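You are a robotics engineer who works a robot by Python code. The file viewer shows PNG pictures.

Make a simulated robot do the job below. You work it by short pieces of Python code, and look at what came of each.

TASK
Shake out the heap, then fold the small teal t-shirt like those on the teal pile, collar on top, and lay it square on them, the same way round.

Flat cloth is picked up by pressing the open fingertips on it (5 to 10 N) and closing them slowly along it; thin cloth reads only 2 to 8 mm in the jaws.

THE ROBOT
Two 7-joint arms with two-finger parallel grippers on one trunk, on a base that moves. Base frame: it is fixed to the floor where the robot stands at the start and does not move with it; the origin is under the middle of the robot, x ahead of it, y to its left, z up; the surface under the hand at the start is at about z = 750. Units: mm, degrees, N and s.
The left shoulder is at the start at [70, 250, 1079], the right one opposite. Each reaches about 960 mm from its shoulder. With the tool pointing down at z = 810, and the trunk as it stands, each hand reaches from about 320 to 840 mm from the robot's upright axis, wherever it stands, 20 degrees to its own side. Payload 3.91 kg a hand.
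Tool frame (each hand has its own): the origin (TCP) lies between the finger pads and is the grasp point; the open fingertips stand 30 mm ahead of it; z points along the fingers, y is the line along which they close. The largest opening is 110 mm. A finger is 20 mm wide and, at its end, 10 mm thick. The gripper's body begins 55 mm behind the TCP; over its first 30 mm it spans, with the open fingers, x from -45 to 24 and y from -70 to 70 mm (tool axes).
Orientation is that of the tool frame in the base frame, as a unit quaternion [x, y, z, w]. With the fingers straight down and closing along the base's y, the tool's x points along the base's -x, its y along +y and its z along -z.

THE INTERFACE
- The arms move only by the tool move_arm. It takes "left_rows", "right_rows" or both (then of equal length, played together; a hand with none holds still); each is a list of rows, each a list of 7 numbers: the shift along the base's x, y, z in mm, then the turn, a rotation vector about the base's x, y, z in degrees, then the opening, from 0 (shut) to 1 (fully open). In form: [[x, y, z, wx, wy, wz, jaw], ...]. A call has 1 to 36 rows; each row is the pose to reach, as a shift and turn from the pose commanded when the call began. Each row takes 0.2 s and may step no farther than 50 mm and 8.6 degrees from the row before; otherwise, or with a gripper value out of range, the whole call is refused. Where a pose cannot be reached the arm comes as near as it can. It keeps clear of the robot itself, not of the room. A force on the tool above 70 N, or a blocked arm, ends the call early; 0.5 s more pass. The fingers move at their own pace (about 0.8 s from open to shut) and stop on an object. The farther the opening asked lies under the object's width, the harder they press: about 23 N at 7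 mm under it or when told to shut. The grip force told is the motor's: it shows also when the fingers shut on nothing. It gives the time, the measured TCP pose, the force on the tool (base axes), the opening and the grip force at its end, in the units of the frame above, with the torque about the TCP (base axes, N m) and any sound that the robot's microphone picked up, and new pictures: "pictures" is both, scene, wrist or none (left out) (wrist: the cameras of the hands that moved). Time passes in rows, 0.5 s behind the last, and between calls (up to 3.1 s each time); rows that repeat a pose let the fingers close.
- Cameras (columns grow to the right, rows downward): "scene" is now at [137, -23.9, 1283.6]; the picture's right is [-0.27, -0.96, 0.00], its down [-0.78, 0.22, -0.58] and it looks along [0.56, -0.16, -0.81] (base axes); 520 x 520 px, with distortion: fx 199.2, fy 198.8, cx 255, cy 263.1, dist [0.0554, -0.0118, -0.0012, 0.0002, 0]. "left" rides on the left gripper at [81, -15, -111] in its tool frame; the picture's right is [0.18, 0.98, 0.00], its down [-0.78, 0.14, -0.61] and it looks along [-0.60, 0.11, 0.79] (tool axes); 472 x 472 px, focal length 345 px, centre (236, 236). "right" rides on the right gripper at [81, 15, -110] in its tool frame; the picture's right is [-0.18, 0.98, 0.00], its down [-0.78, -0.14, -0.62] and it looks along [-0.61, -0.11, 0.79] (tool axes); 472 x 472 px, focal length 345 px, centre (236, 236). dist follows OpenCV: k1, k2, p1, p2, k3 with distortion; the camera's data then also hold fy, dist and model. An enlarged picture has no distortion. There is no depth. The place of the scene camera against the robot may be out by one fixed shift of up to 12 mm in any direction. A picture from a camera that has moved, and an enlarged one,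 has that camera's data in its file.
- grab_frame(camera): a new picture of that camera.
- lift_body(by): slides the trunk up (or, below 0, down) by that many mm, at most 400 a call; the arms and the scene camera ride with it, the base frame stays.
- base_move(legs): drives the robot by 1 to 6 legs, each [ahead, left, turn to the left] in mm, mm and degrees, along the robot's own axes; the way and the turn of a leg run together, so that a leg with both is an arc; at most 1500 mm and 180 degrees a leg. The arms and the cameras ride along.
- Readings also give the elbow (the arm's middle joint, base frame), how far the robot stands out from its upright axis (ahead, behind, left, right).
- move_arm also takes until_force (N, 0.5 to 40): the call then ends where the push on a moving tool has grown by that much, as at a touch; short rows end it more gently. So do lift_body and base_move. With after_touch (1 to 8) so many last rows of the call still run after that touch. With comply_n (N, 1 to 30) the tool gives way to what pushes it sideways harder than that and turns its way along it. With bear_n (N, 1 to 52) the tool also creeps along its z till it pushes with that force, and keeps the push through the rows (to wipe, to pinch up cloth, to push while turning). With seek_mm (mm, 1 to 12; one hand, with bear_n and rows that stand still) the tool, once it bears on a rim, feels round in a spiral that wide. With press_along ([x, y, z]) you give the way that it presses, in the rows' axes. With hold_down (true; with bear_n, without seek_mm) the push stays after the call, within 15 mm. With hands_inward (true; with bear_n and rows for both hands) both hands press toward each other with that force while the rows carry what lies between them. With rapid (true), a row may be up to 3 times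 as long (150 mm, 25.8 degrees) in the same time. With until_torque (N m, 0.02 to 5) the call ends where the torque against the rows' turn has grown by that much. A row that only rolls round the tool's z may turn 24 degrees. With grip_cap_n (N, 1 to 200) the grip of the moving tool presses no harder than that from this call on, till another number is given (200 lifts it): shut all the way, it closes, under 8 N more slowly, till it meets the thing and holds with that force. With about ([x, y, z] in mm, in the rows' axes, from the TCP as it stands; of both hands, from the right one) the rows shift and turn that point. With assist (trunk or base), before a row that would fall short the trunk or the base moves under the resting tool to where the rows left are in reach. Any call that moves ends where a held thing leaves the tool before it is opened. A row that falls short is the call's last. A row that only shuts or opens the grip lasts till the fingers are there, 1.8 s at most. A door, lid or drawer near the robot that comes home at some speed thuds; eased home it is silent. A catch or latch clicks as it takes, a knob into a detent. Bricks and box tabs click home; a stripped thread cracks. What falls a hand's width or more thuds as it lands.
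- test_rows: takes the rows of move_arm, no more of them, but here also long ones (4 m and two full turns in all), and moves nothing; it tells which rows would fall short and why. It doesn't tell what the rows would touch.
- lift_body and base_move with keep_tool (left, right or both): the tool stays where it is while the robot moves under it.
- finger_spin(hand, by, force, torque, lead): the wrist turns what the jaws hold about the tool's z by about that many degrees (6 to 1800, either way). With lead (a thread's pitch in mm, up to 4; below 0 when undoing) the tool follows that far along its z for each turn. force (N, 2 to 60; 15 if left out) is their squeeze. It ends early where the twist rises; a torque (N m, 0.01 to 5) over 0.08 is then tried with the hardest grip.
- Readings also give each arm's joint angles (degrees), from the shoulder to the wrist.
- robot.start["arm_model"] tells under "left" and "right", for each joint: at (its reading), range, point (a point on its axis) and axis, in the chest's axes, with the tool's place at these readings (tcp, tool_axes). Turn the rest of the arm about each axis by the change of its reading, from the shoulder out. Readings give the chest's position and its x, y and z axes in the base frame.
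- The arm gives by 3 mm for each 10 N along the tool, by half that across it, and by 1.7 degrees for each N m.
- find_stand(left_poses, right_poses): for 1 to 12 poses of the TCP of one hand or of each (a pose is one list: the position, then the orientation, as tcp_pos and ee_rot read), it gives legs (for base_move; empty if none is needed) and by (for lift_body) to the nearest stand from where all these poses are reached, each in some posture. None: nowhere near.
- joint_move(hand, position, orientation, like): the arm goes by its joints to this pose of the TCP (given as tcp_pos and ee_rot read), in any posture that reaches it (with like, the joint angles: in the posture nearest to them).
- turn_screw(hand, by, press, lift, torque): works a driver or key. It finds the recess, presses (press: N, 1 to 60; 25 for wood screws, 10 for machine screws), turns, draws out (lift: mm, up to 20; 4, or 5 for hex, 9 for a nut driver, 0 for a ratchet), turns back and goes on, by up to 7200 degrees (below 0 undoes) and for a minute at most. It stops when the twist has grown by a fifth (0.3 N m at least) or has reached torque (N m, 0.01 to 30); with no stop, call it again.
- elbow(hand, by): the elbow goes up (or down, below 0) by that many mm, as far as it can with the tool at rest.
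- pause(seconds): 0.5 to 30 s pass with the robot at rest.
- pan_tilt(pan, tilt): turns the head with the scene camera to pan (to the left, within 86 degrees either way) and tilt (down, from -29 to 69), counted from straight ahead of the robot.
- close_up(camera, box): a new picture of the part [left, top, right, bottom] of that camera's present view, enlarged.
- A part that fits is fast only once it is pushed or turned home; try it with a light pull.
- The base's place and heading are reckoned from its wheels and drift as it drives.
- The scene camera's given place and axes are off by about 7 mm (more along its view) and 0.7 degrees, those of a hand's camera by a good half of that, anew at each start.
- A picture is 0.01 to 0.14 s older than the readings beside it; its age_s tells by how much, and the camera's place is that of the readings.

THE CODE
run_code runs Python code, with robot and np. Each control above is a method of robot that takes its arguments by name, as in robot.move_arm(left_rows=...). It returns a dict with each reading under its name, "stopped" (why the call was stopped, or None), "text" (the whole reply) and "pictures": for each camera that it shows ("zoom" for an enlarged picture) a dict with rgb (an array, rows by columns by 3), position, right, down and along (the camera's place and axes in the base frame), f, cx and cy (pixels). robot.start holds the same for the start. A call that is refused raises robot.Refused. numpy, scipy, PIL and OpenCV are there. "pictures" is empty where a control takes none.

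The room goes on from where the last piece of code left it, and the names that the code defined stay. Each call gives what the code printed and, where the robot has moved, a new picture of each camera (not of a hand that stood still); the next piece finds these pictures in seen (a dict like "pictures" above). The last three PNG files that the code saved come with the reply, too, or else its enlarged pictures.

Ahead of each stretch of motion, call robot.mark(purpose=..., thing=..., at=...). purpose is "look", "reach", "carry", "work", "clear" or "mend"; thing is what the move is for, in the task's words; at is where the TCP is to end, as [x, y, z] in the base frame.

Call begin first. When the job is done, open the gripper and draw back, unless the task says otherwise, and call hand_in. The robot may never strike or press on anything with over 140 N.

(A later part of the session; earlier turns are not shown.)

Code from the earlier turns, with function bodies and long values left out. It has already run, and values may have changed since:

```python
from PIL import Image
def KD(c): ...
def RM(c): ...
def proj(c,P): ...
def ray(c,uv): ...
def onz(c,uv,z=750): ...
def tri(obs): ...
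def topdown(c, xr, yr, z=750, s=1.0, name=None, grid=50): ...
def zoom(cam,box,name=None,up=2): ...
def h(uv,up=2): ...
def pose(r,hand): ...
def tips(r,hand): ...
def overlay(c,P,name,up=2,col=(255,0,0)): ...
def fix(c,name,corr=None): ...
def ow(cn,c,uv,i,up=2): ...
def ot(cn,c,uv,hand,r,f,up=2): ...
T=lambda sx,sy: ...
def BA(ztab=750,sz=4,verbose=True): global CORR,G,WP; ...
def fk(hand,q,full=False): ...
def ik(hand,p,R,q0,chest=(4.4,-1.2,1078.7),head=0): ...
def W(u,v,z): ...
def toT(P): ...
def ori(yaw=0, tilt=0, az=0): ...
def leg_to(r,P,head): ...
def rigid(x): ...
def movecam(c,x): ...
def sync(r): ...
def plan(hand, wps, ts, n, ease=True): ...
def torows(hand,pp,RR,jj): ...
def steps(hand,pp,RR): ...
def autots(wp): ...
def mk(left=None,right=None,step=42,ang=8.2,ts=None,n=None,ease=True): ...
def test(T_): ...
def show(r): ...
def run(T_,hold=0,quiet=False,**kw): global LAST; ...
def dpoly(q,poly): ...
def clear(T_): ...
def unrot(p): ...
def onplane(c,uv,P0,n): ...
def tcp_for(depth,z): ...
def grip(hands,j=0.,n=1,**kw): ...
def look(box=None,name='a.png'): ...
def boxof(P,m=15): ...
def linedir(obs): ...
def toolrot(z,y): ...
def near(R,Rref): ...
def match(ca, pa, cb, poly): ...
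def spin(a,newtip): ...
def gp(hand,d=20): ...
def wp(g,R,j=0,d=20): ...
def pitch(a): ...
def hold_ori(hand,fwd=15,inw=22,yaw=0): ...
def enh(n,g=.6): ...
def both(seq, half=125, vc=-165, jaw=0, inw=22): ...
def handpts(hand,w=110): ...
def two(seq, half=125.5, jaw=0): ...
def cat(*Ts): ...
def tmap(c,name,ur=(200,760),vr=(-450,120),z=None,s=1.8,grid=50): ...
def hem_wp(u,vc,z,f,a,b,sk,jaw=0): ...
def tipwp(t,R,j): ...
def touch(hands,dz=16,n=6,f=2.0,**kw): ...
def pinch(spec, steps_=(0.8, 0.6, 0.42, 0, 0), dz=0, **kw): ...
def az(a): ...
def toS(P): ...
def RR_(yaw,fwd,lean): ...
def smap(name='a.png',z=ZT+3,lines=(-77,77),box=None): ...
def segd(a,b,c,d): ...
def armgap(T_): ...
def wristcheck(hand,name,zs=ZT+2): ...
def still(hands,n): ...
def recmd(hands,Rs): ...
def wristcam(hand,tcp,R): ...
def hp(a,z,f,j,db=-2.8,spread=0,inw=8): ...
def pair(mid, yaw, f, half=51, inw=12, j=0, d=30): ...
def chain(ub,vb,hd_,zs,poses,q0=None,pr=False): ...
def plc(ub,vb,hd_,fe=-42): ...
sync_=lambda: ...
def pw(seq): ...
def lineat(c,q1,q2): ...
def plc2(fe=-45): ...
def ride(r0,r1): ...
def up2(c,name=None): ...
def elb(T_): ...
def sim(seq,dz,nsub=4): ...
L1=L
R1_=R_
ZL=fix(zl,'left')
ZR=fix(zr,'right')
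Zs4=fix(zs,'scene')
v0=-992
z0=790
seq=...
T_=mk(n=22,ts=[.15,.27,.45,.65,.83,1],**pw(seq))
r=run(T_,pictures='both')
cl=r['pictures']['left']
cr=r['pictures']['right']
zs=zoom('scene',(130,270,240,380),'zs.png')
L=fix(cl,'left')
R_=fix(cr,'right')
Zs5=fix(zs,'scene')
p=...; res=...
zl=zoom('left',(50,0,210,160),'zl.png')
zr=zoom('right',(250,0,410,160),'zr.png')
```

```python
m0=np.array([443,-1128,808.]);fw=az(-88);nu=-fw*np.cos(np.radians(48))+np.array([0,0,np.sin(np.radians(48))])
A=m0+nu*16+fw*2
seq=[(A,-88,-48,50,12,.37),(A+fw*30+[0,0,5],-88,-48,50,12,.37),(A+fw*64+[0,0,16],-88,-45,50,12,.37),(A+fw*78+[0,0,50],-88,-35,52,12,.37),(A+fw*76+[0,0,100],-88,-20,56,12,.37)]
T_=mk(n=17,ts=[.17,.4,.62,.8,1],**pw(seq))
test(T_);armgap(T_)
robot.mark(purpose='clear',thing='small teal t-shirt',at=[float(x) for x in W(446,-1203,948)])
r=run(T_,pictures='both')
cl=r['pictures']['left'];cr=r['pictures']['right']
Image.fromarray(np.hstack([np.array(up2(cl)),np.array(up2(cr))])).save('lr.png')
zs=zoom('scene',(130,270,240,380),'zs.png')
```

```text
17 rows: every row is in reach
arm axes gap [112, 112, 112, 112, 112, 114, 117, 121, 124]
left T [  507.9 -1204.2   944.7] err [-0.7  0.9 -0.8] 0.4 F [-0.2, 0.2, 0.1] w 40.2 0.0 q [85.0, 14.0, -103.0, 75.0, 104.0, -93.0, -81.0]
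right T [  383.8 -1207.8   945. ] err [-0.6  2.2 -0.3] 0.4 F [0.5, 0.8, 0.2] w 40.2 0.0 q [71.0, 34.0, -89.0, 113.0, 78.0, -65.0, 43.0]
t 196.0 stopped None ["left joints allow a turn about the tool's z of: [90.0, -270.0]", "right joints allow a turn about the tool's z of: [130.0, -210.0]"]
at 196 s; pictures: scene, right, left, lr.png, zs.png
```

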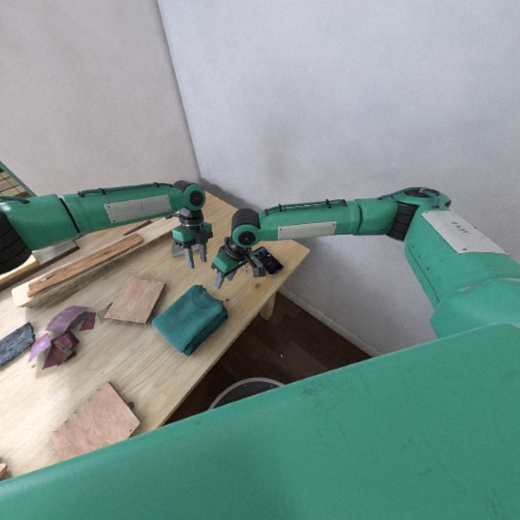

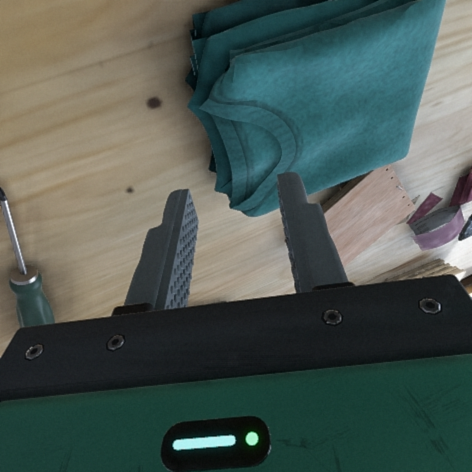

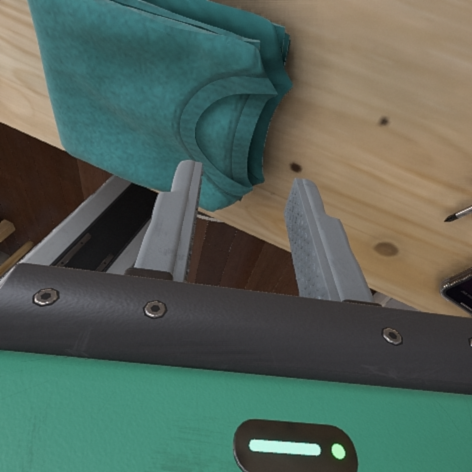

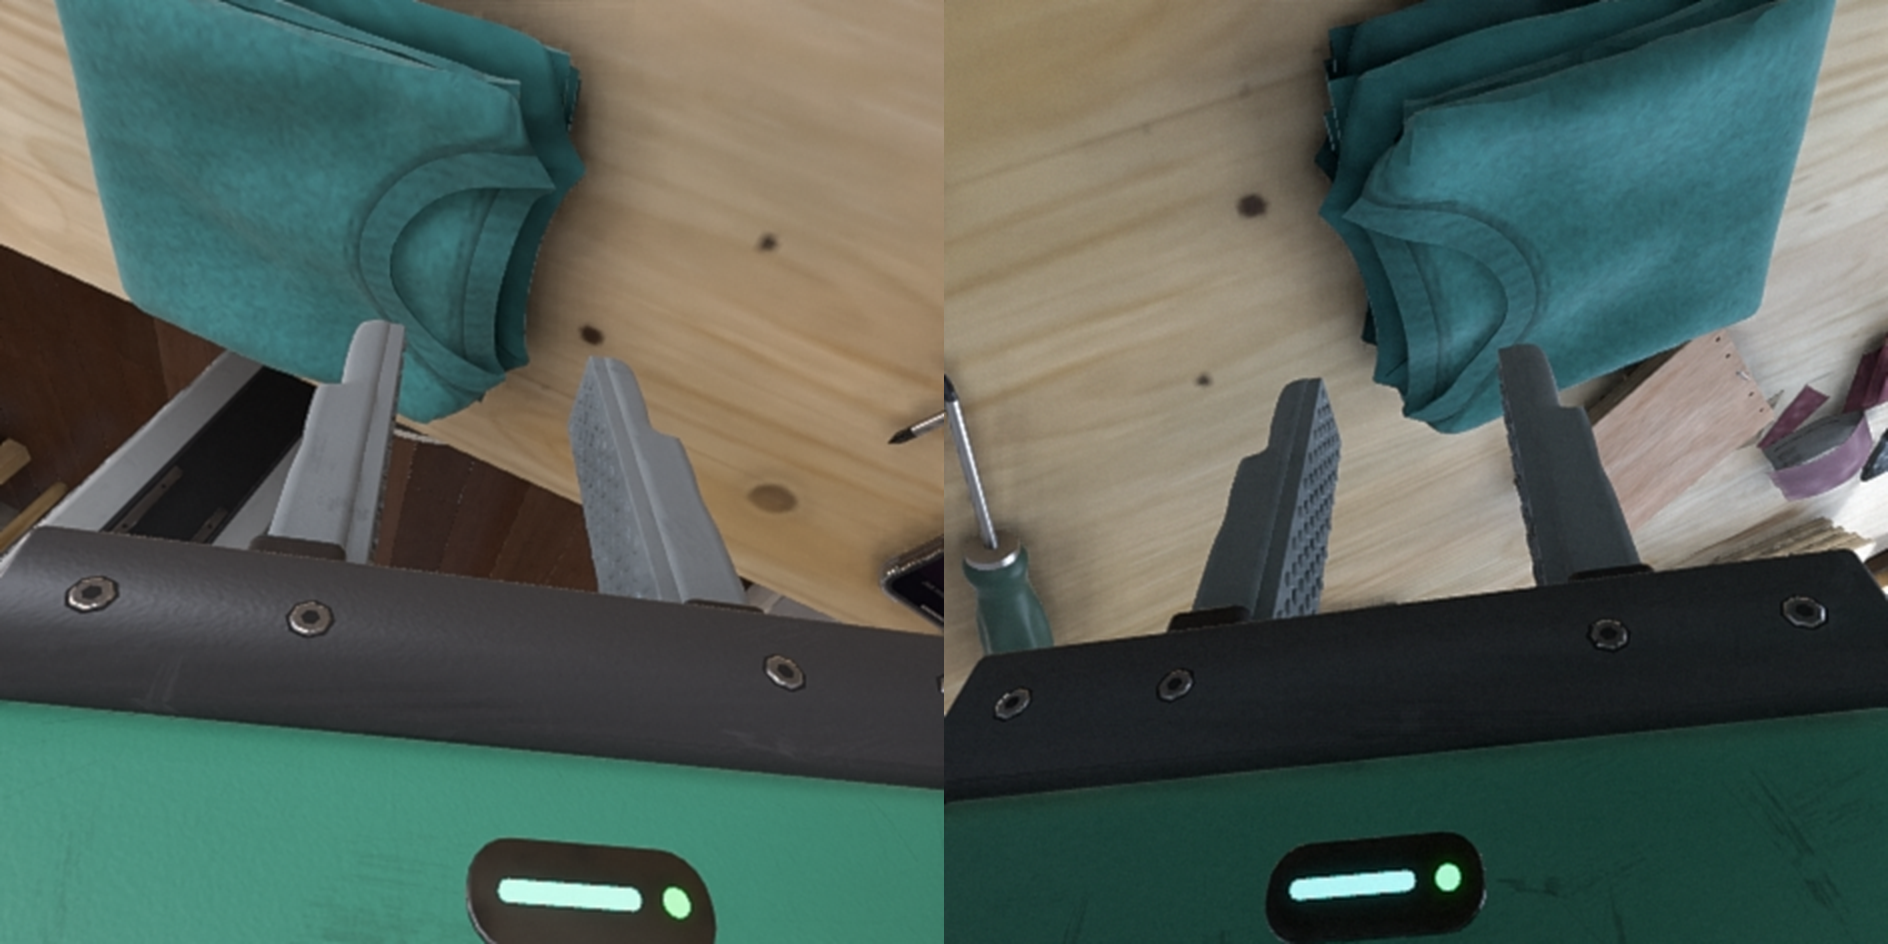

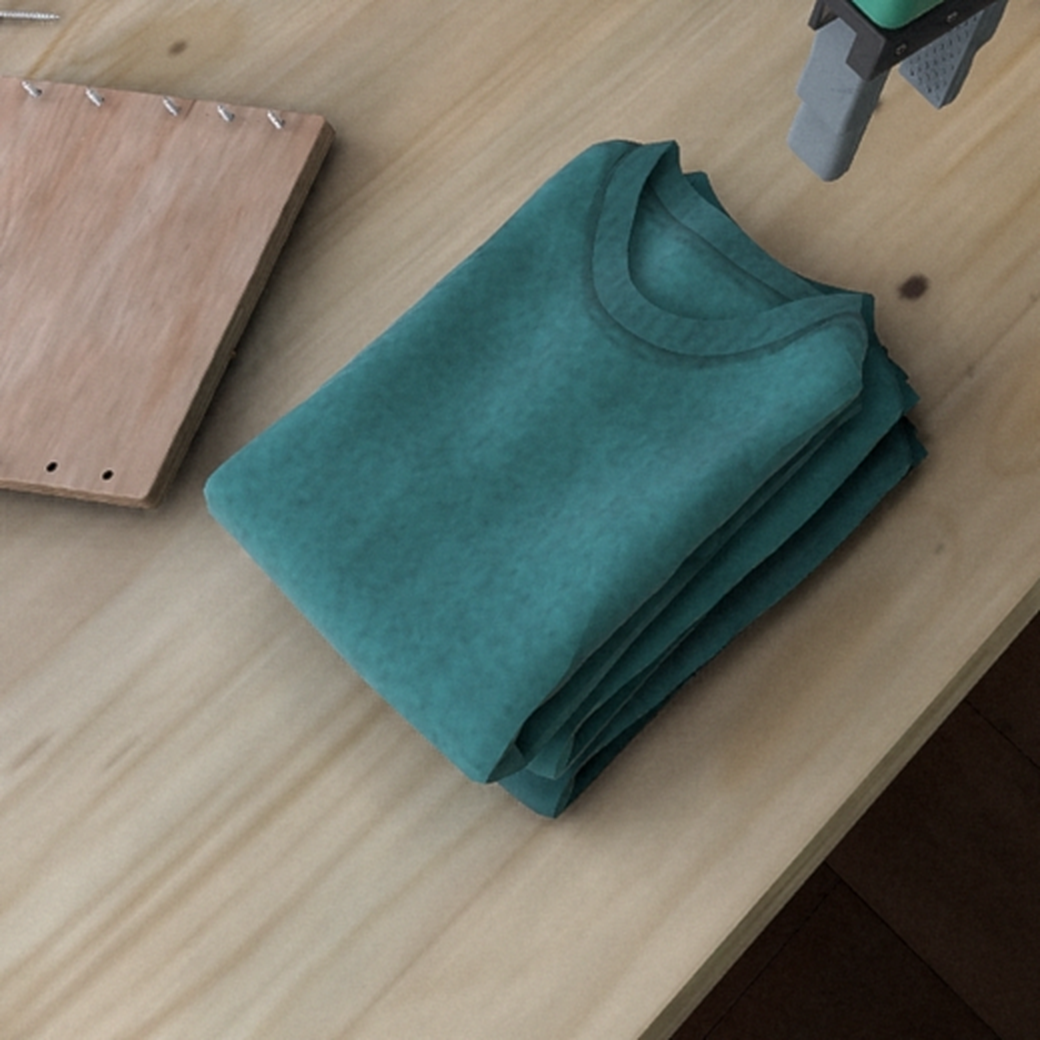

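```python
L=fix(cl,'left');R_=fix(cr,'right');Zs6=fix(zs,'scene')
o={'collar far':[(L,h((555,189))),(R_,h((1404-944,412)))],'collar near':[(L,h((505,374))),(R_,h((1343-944,214)))],
'pile collar far':[(L,h((585,172))),(R_,h((1375-944,381)))],'pile collar near':[(L,h((527,362))),(R_,h((1319-944,212)))],
'knot':[(L,h((591,335))),(R_,h((1252-944,206)))]}
for k,v in o.items():
    p,res=tri(v);print(k,toT(p).round(1),np.round(res,1))
Zc=dict(Zs6);Zc['position']=Zs6['position']+W(1.6,6.7,0)-W(0,0,0)
for k,v in {'near fold':[(Zc,h((484,783))),(L,h((135,303)))],'far fold':[(Zc,h((205,492))),(R_,h((1757-944,313)))],'near sh':[(Zc,h((860,395))),(R_,h((1410-944,110)))],'far sh':[(Zc,h((600,143))),(L,h((515,97)))]}.items():
    p,res=tri(v);print(k,toT(p).round(1),np.round(res,1))
zl=zoom('left',(130,0,330,200),'zl.png'); zr=zoom('right',(160,0,360,200),'zr.png')
tmap(zs,'tm.png',ur=(320,570),vr=(-1240,-930),z=808,s=3,grid=50)
```

```text
collar far [  496.1 -1177.6   809.7] [0.3 0.3]
collar near [  401.7 -1180.3   797.6] [0.7 0.7]
pile collar far [  493.8 -1182.5   784.8] [0.1 0.1]
pile collar near [  403.8 -1186.8   786.2] [0.8 0.8]
knot [  408.3 -1208.1   754.2] [0.7 0.7]
near fold [ 362.5 -985.9  814.3] [4.1 4.1]
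far fold [ 517.2 -980.   812.2] [2.2 2.2]
near sh [  372.6 -1150.1   800. ] [0. 0.]
far sh [  519.2 -1156.4   809.9] [0.6 0.6]
at 196 s; pictures: zl.png, zr.png, tm.png
```

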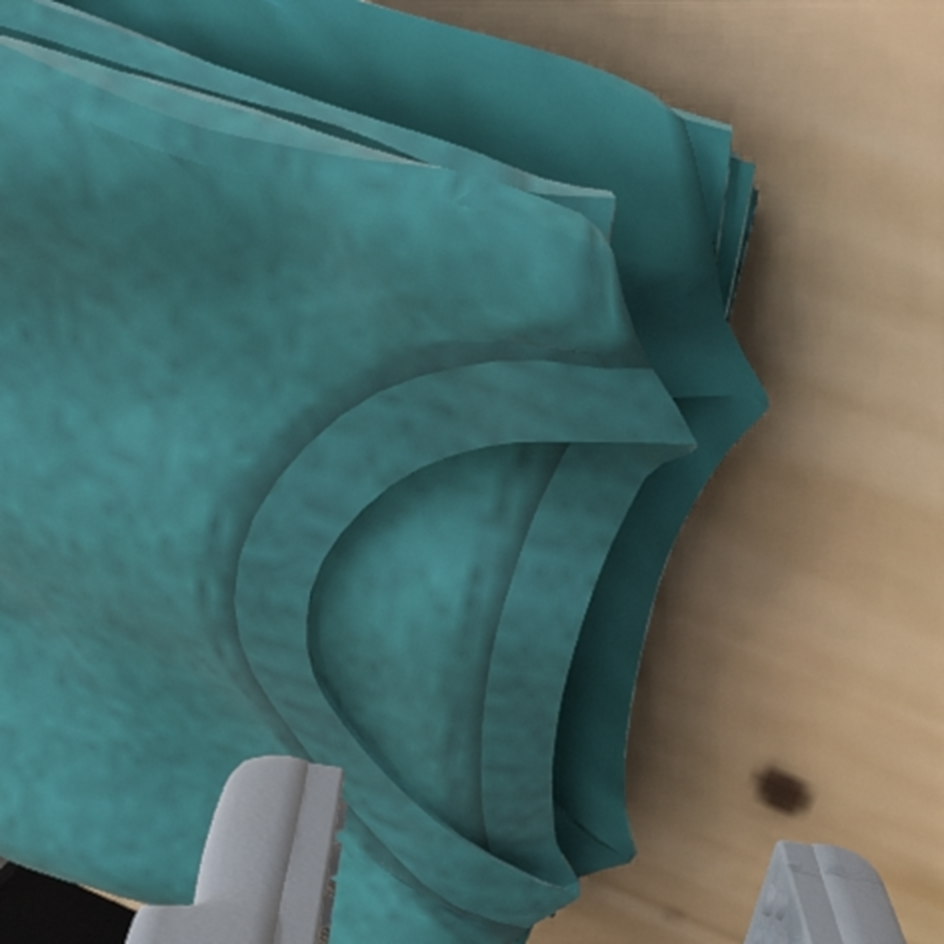

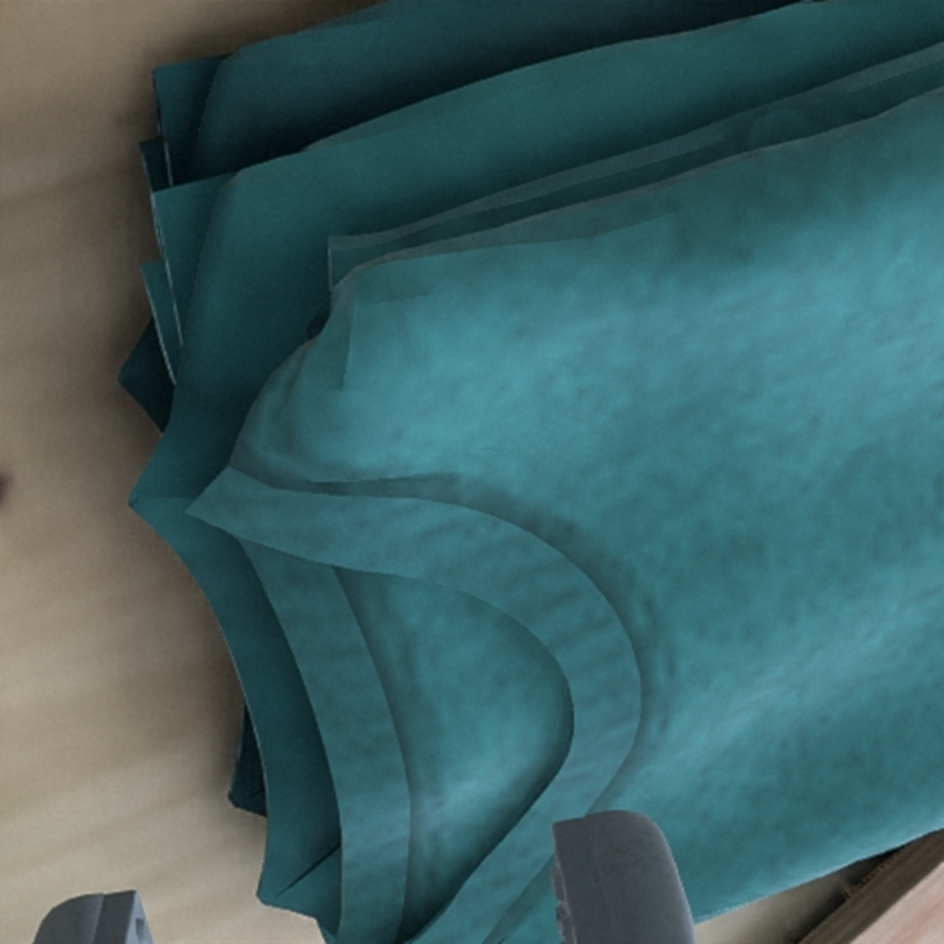

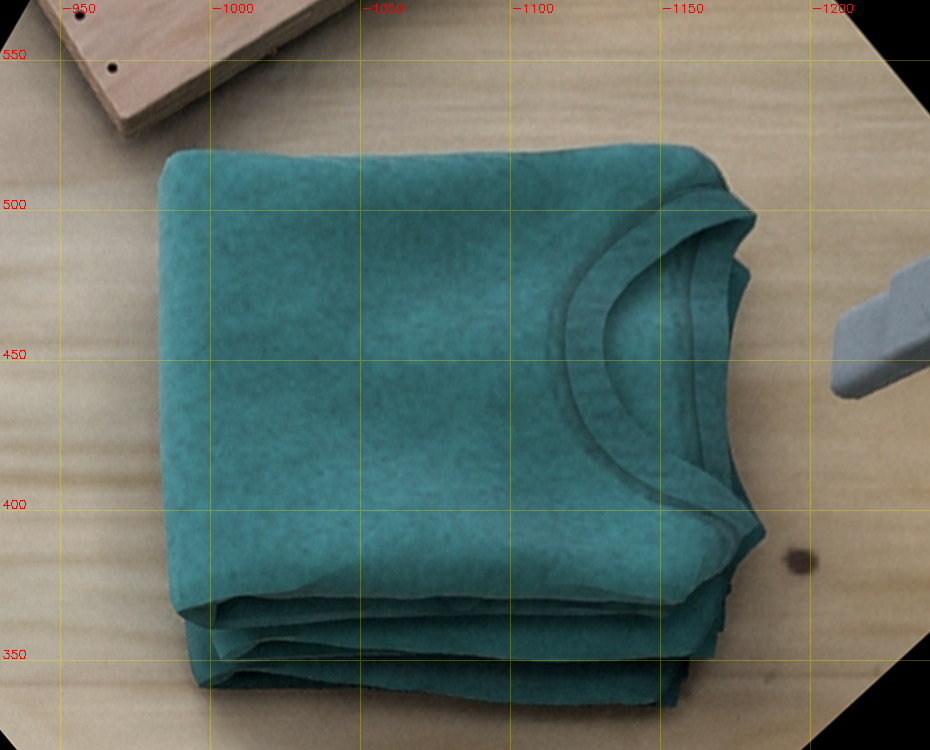

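```python
T_=mk(step=30,ang=6,**pw([([447,-1190,1010],-88,-8,66,12,1)]))
test(T_);armgap(T_)
robot.mark(purpose='clear',thing='small teal t-shirt',at=[float(x) for x in W(447,-1194,1040)])
r=run(T_,pictures='both')
up2(r['pictures']['scene'],'s.png')
zs=zoom('scene',(130,270,240,380),'zs.png')
```

```text
4 rows: every row is in reach
arm axes gap [128, 140]
left T [  519.2 -1192.3  1036.6] err [-0.8  1.2 -0.5] 0.5 F [-0.6, 0.2, -0.1] w 110.0 0.2 q [92.0, 23.0, -98.0, 87.0, 106.0, -89.0, -80.0]
right T [  375.2 -1197.   1036. ] err [-0.7  2.1 -0.9] 0.3 F [0.1, 0.1, -0.1] w 110.0 0.0 q [83.0, 30.0, -88.0, 120.0, 79.0, -78.0, 54.0]
t 198.1 stopped None ["left joints allow a turn about the tool's z of: [90.0, -270.0]", "right joints allow a turn about the tool's z of: [120.0, -220.0]"]
at 198 s; pictures: scene, right, left, s.png, zs.png
```

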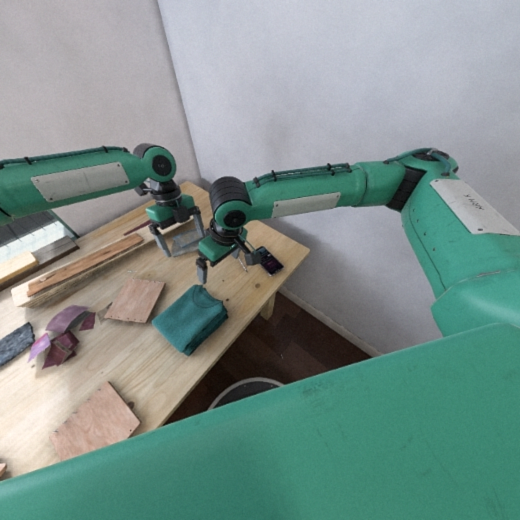

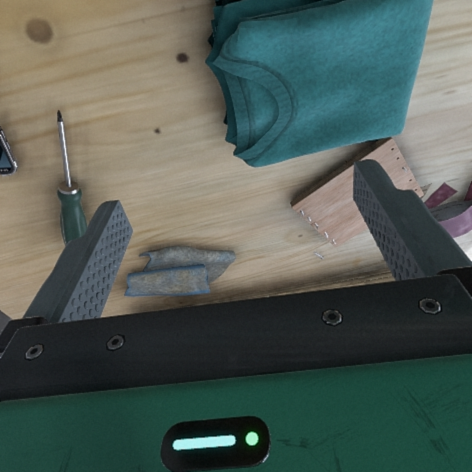

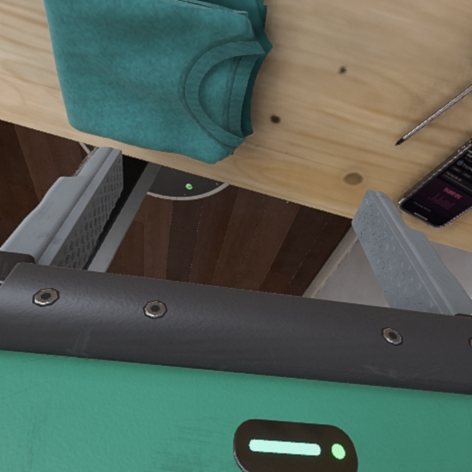

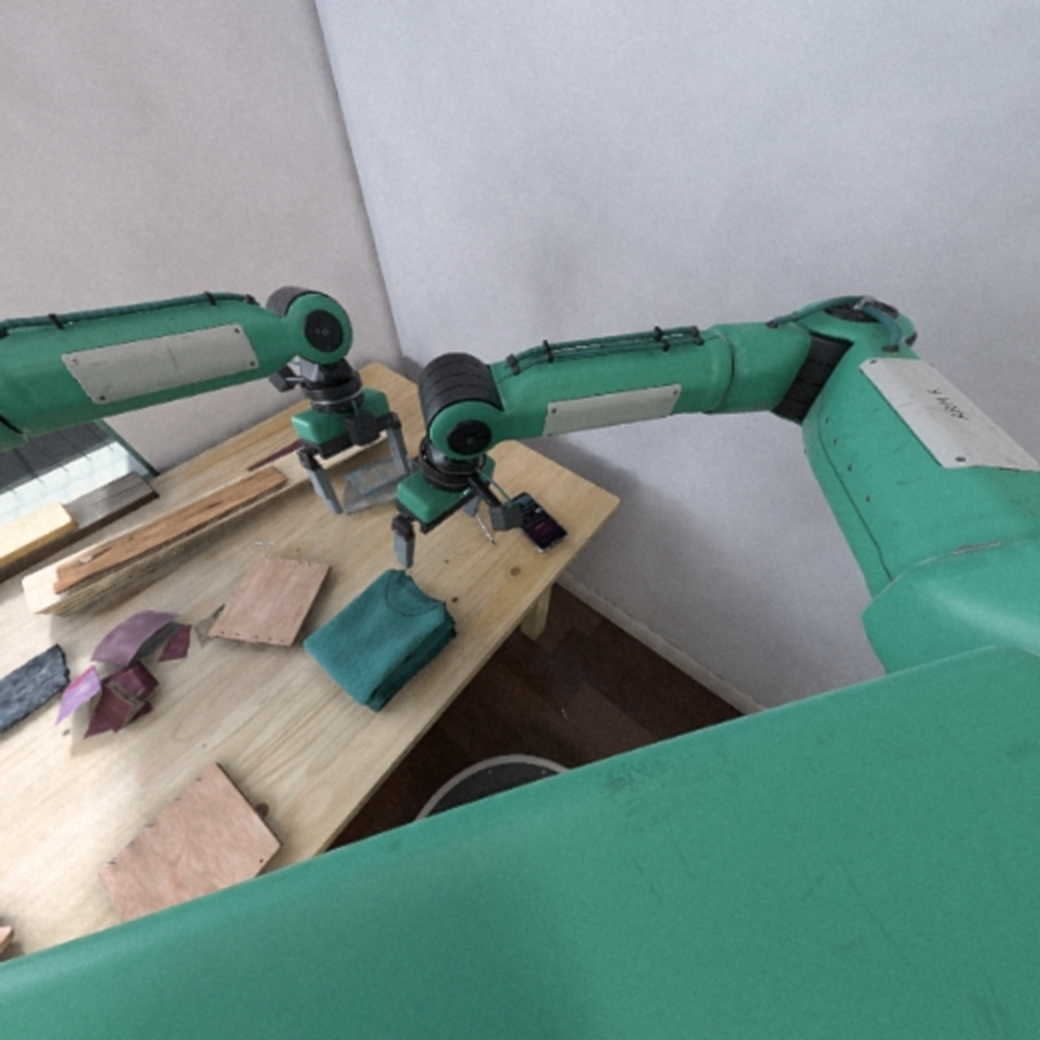

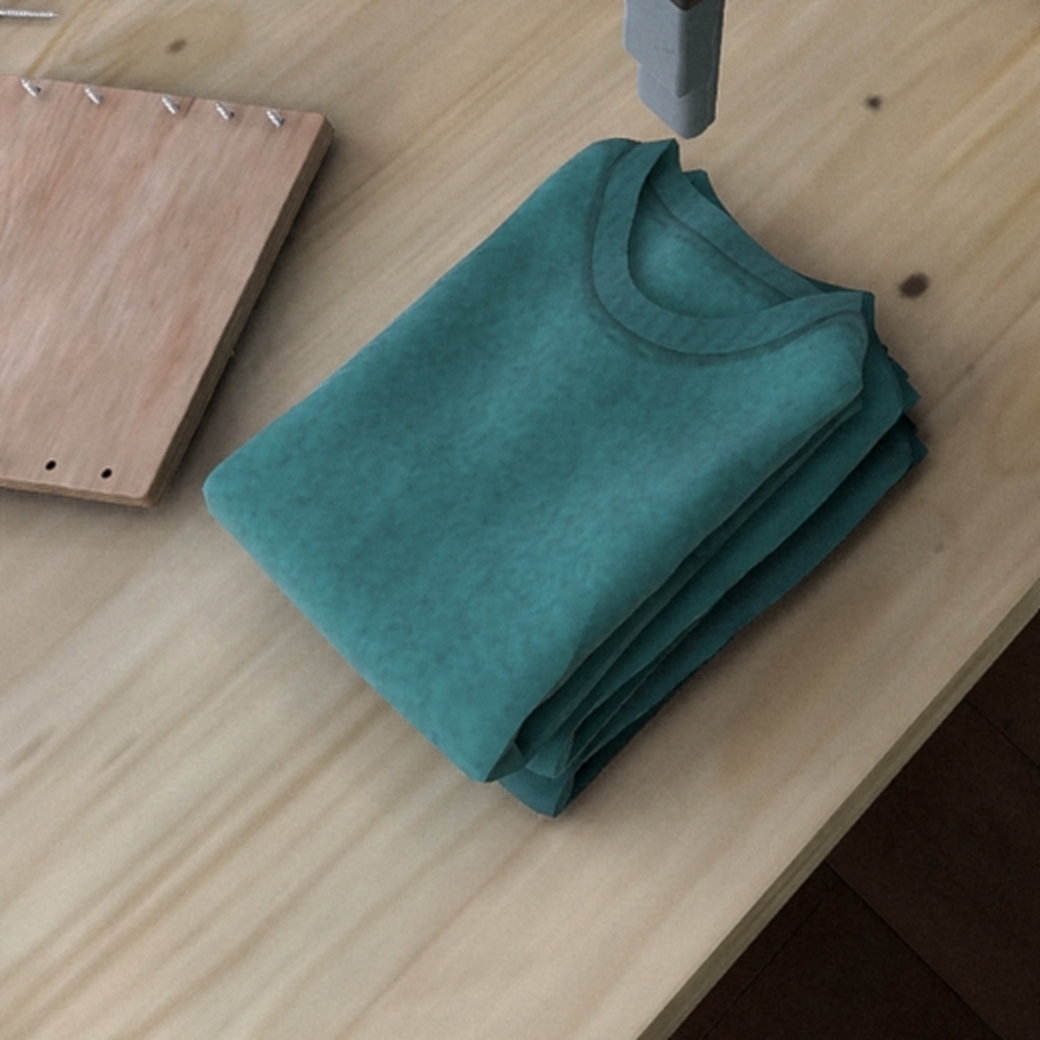

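Request:
hand_in()

```text
Handed in.
```

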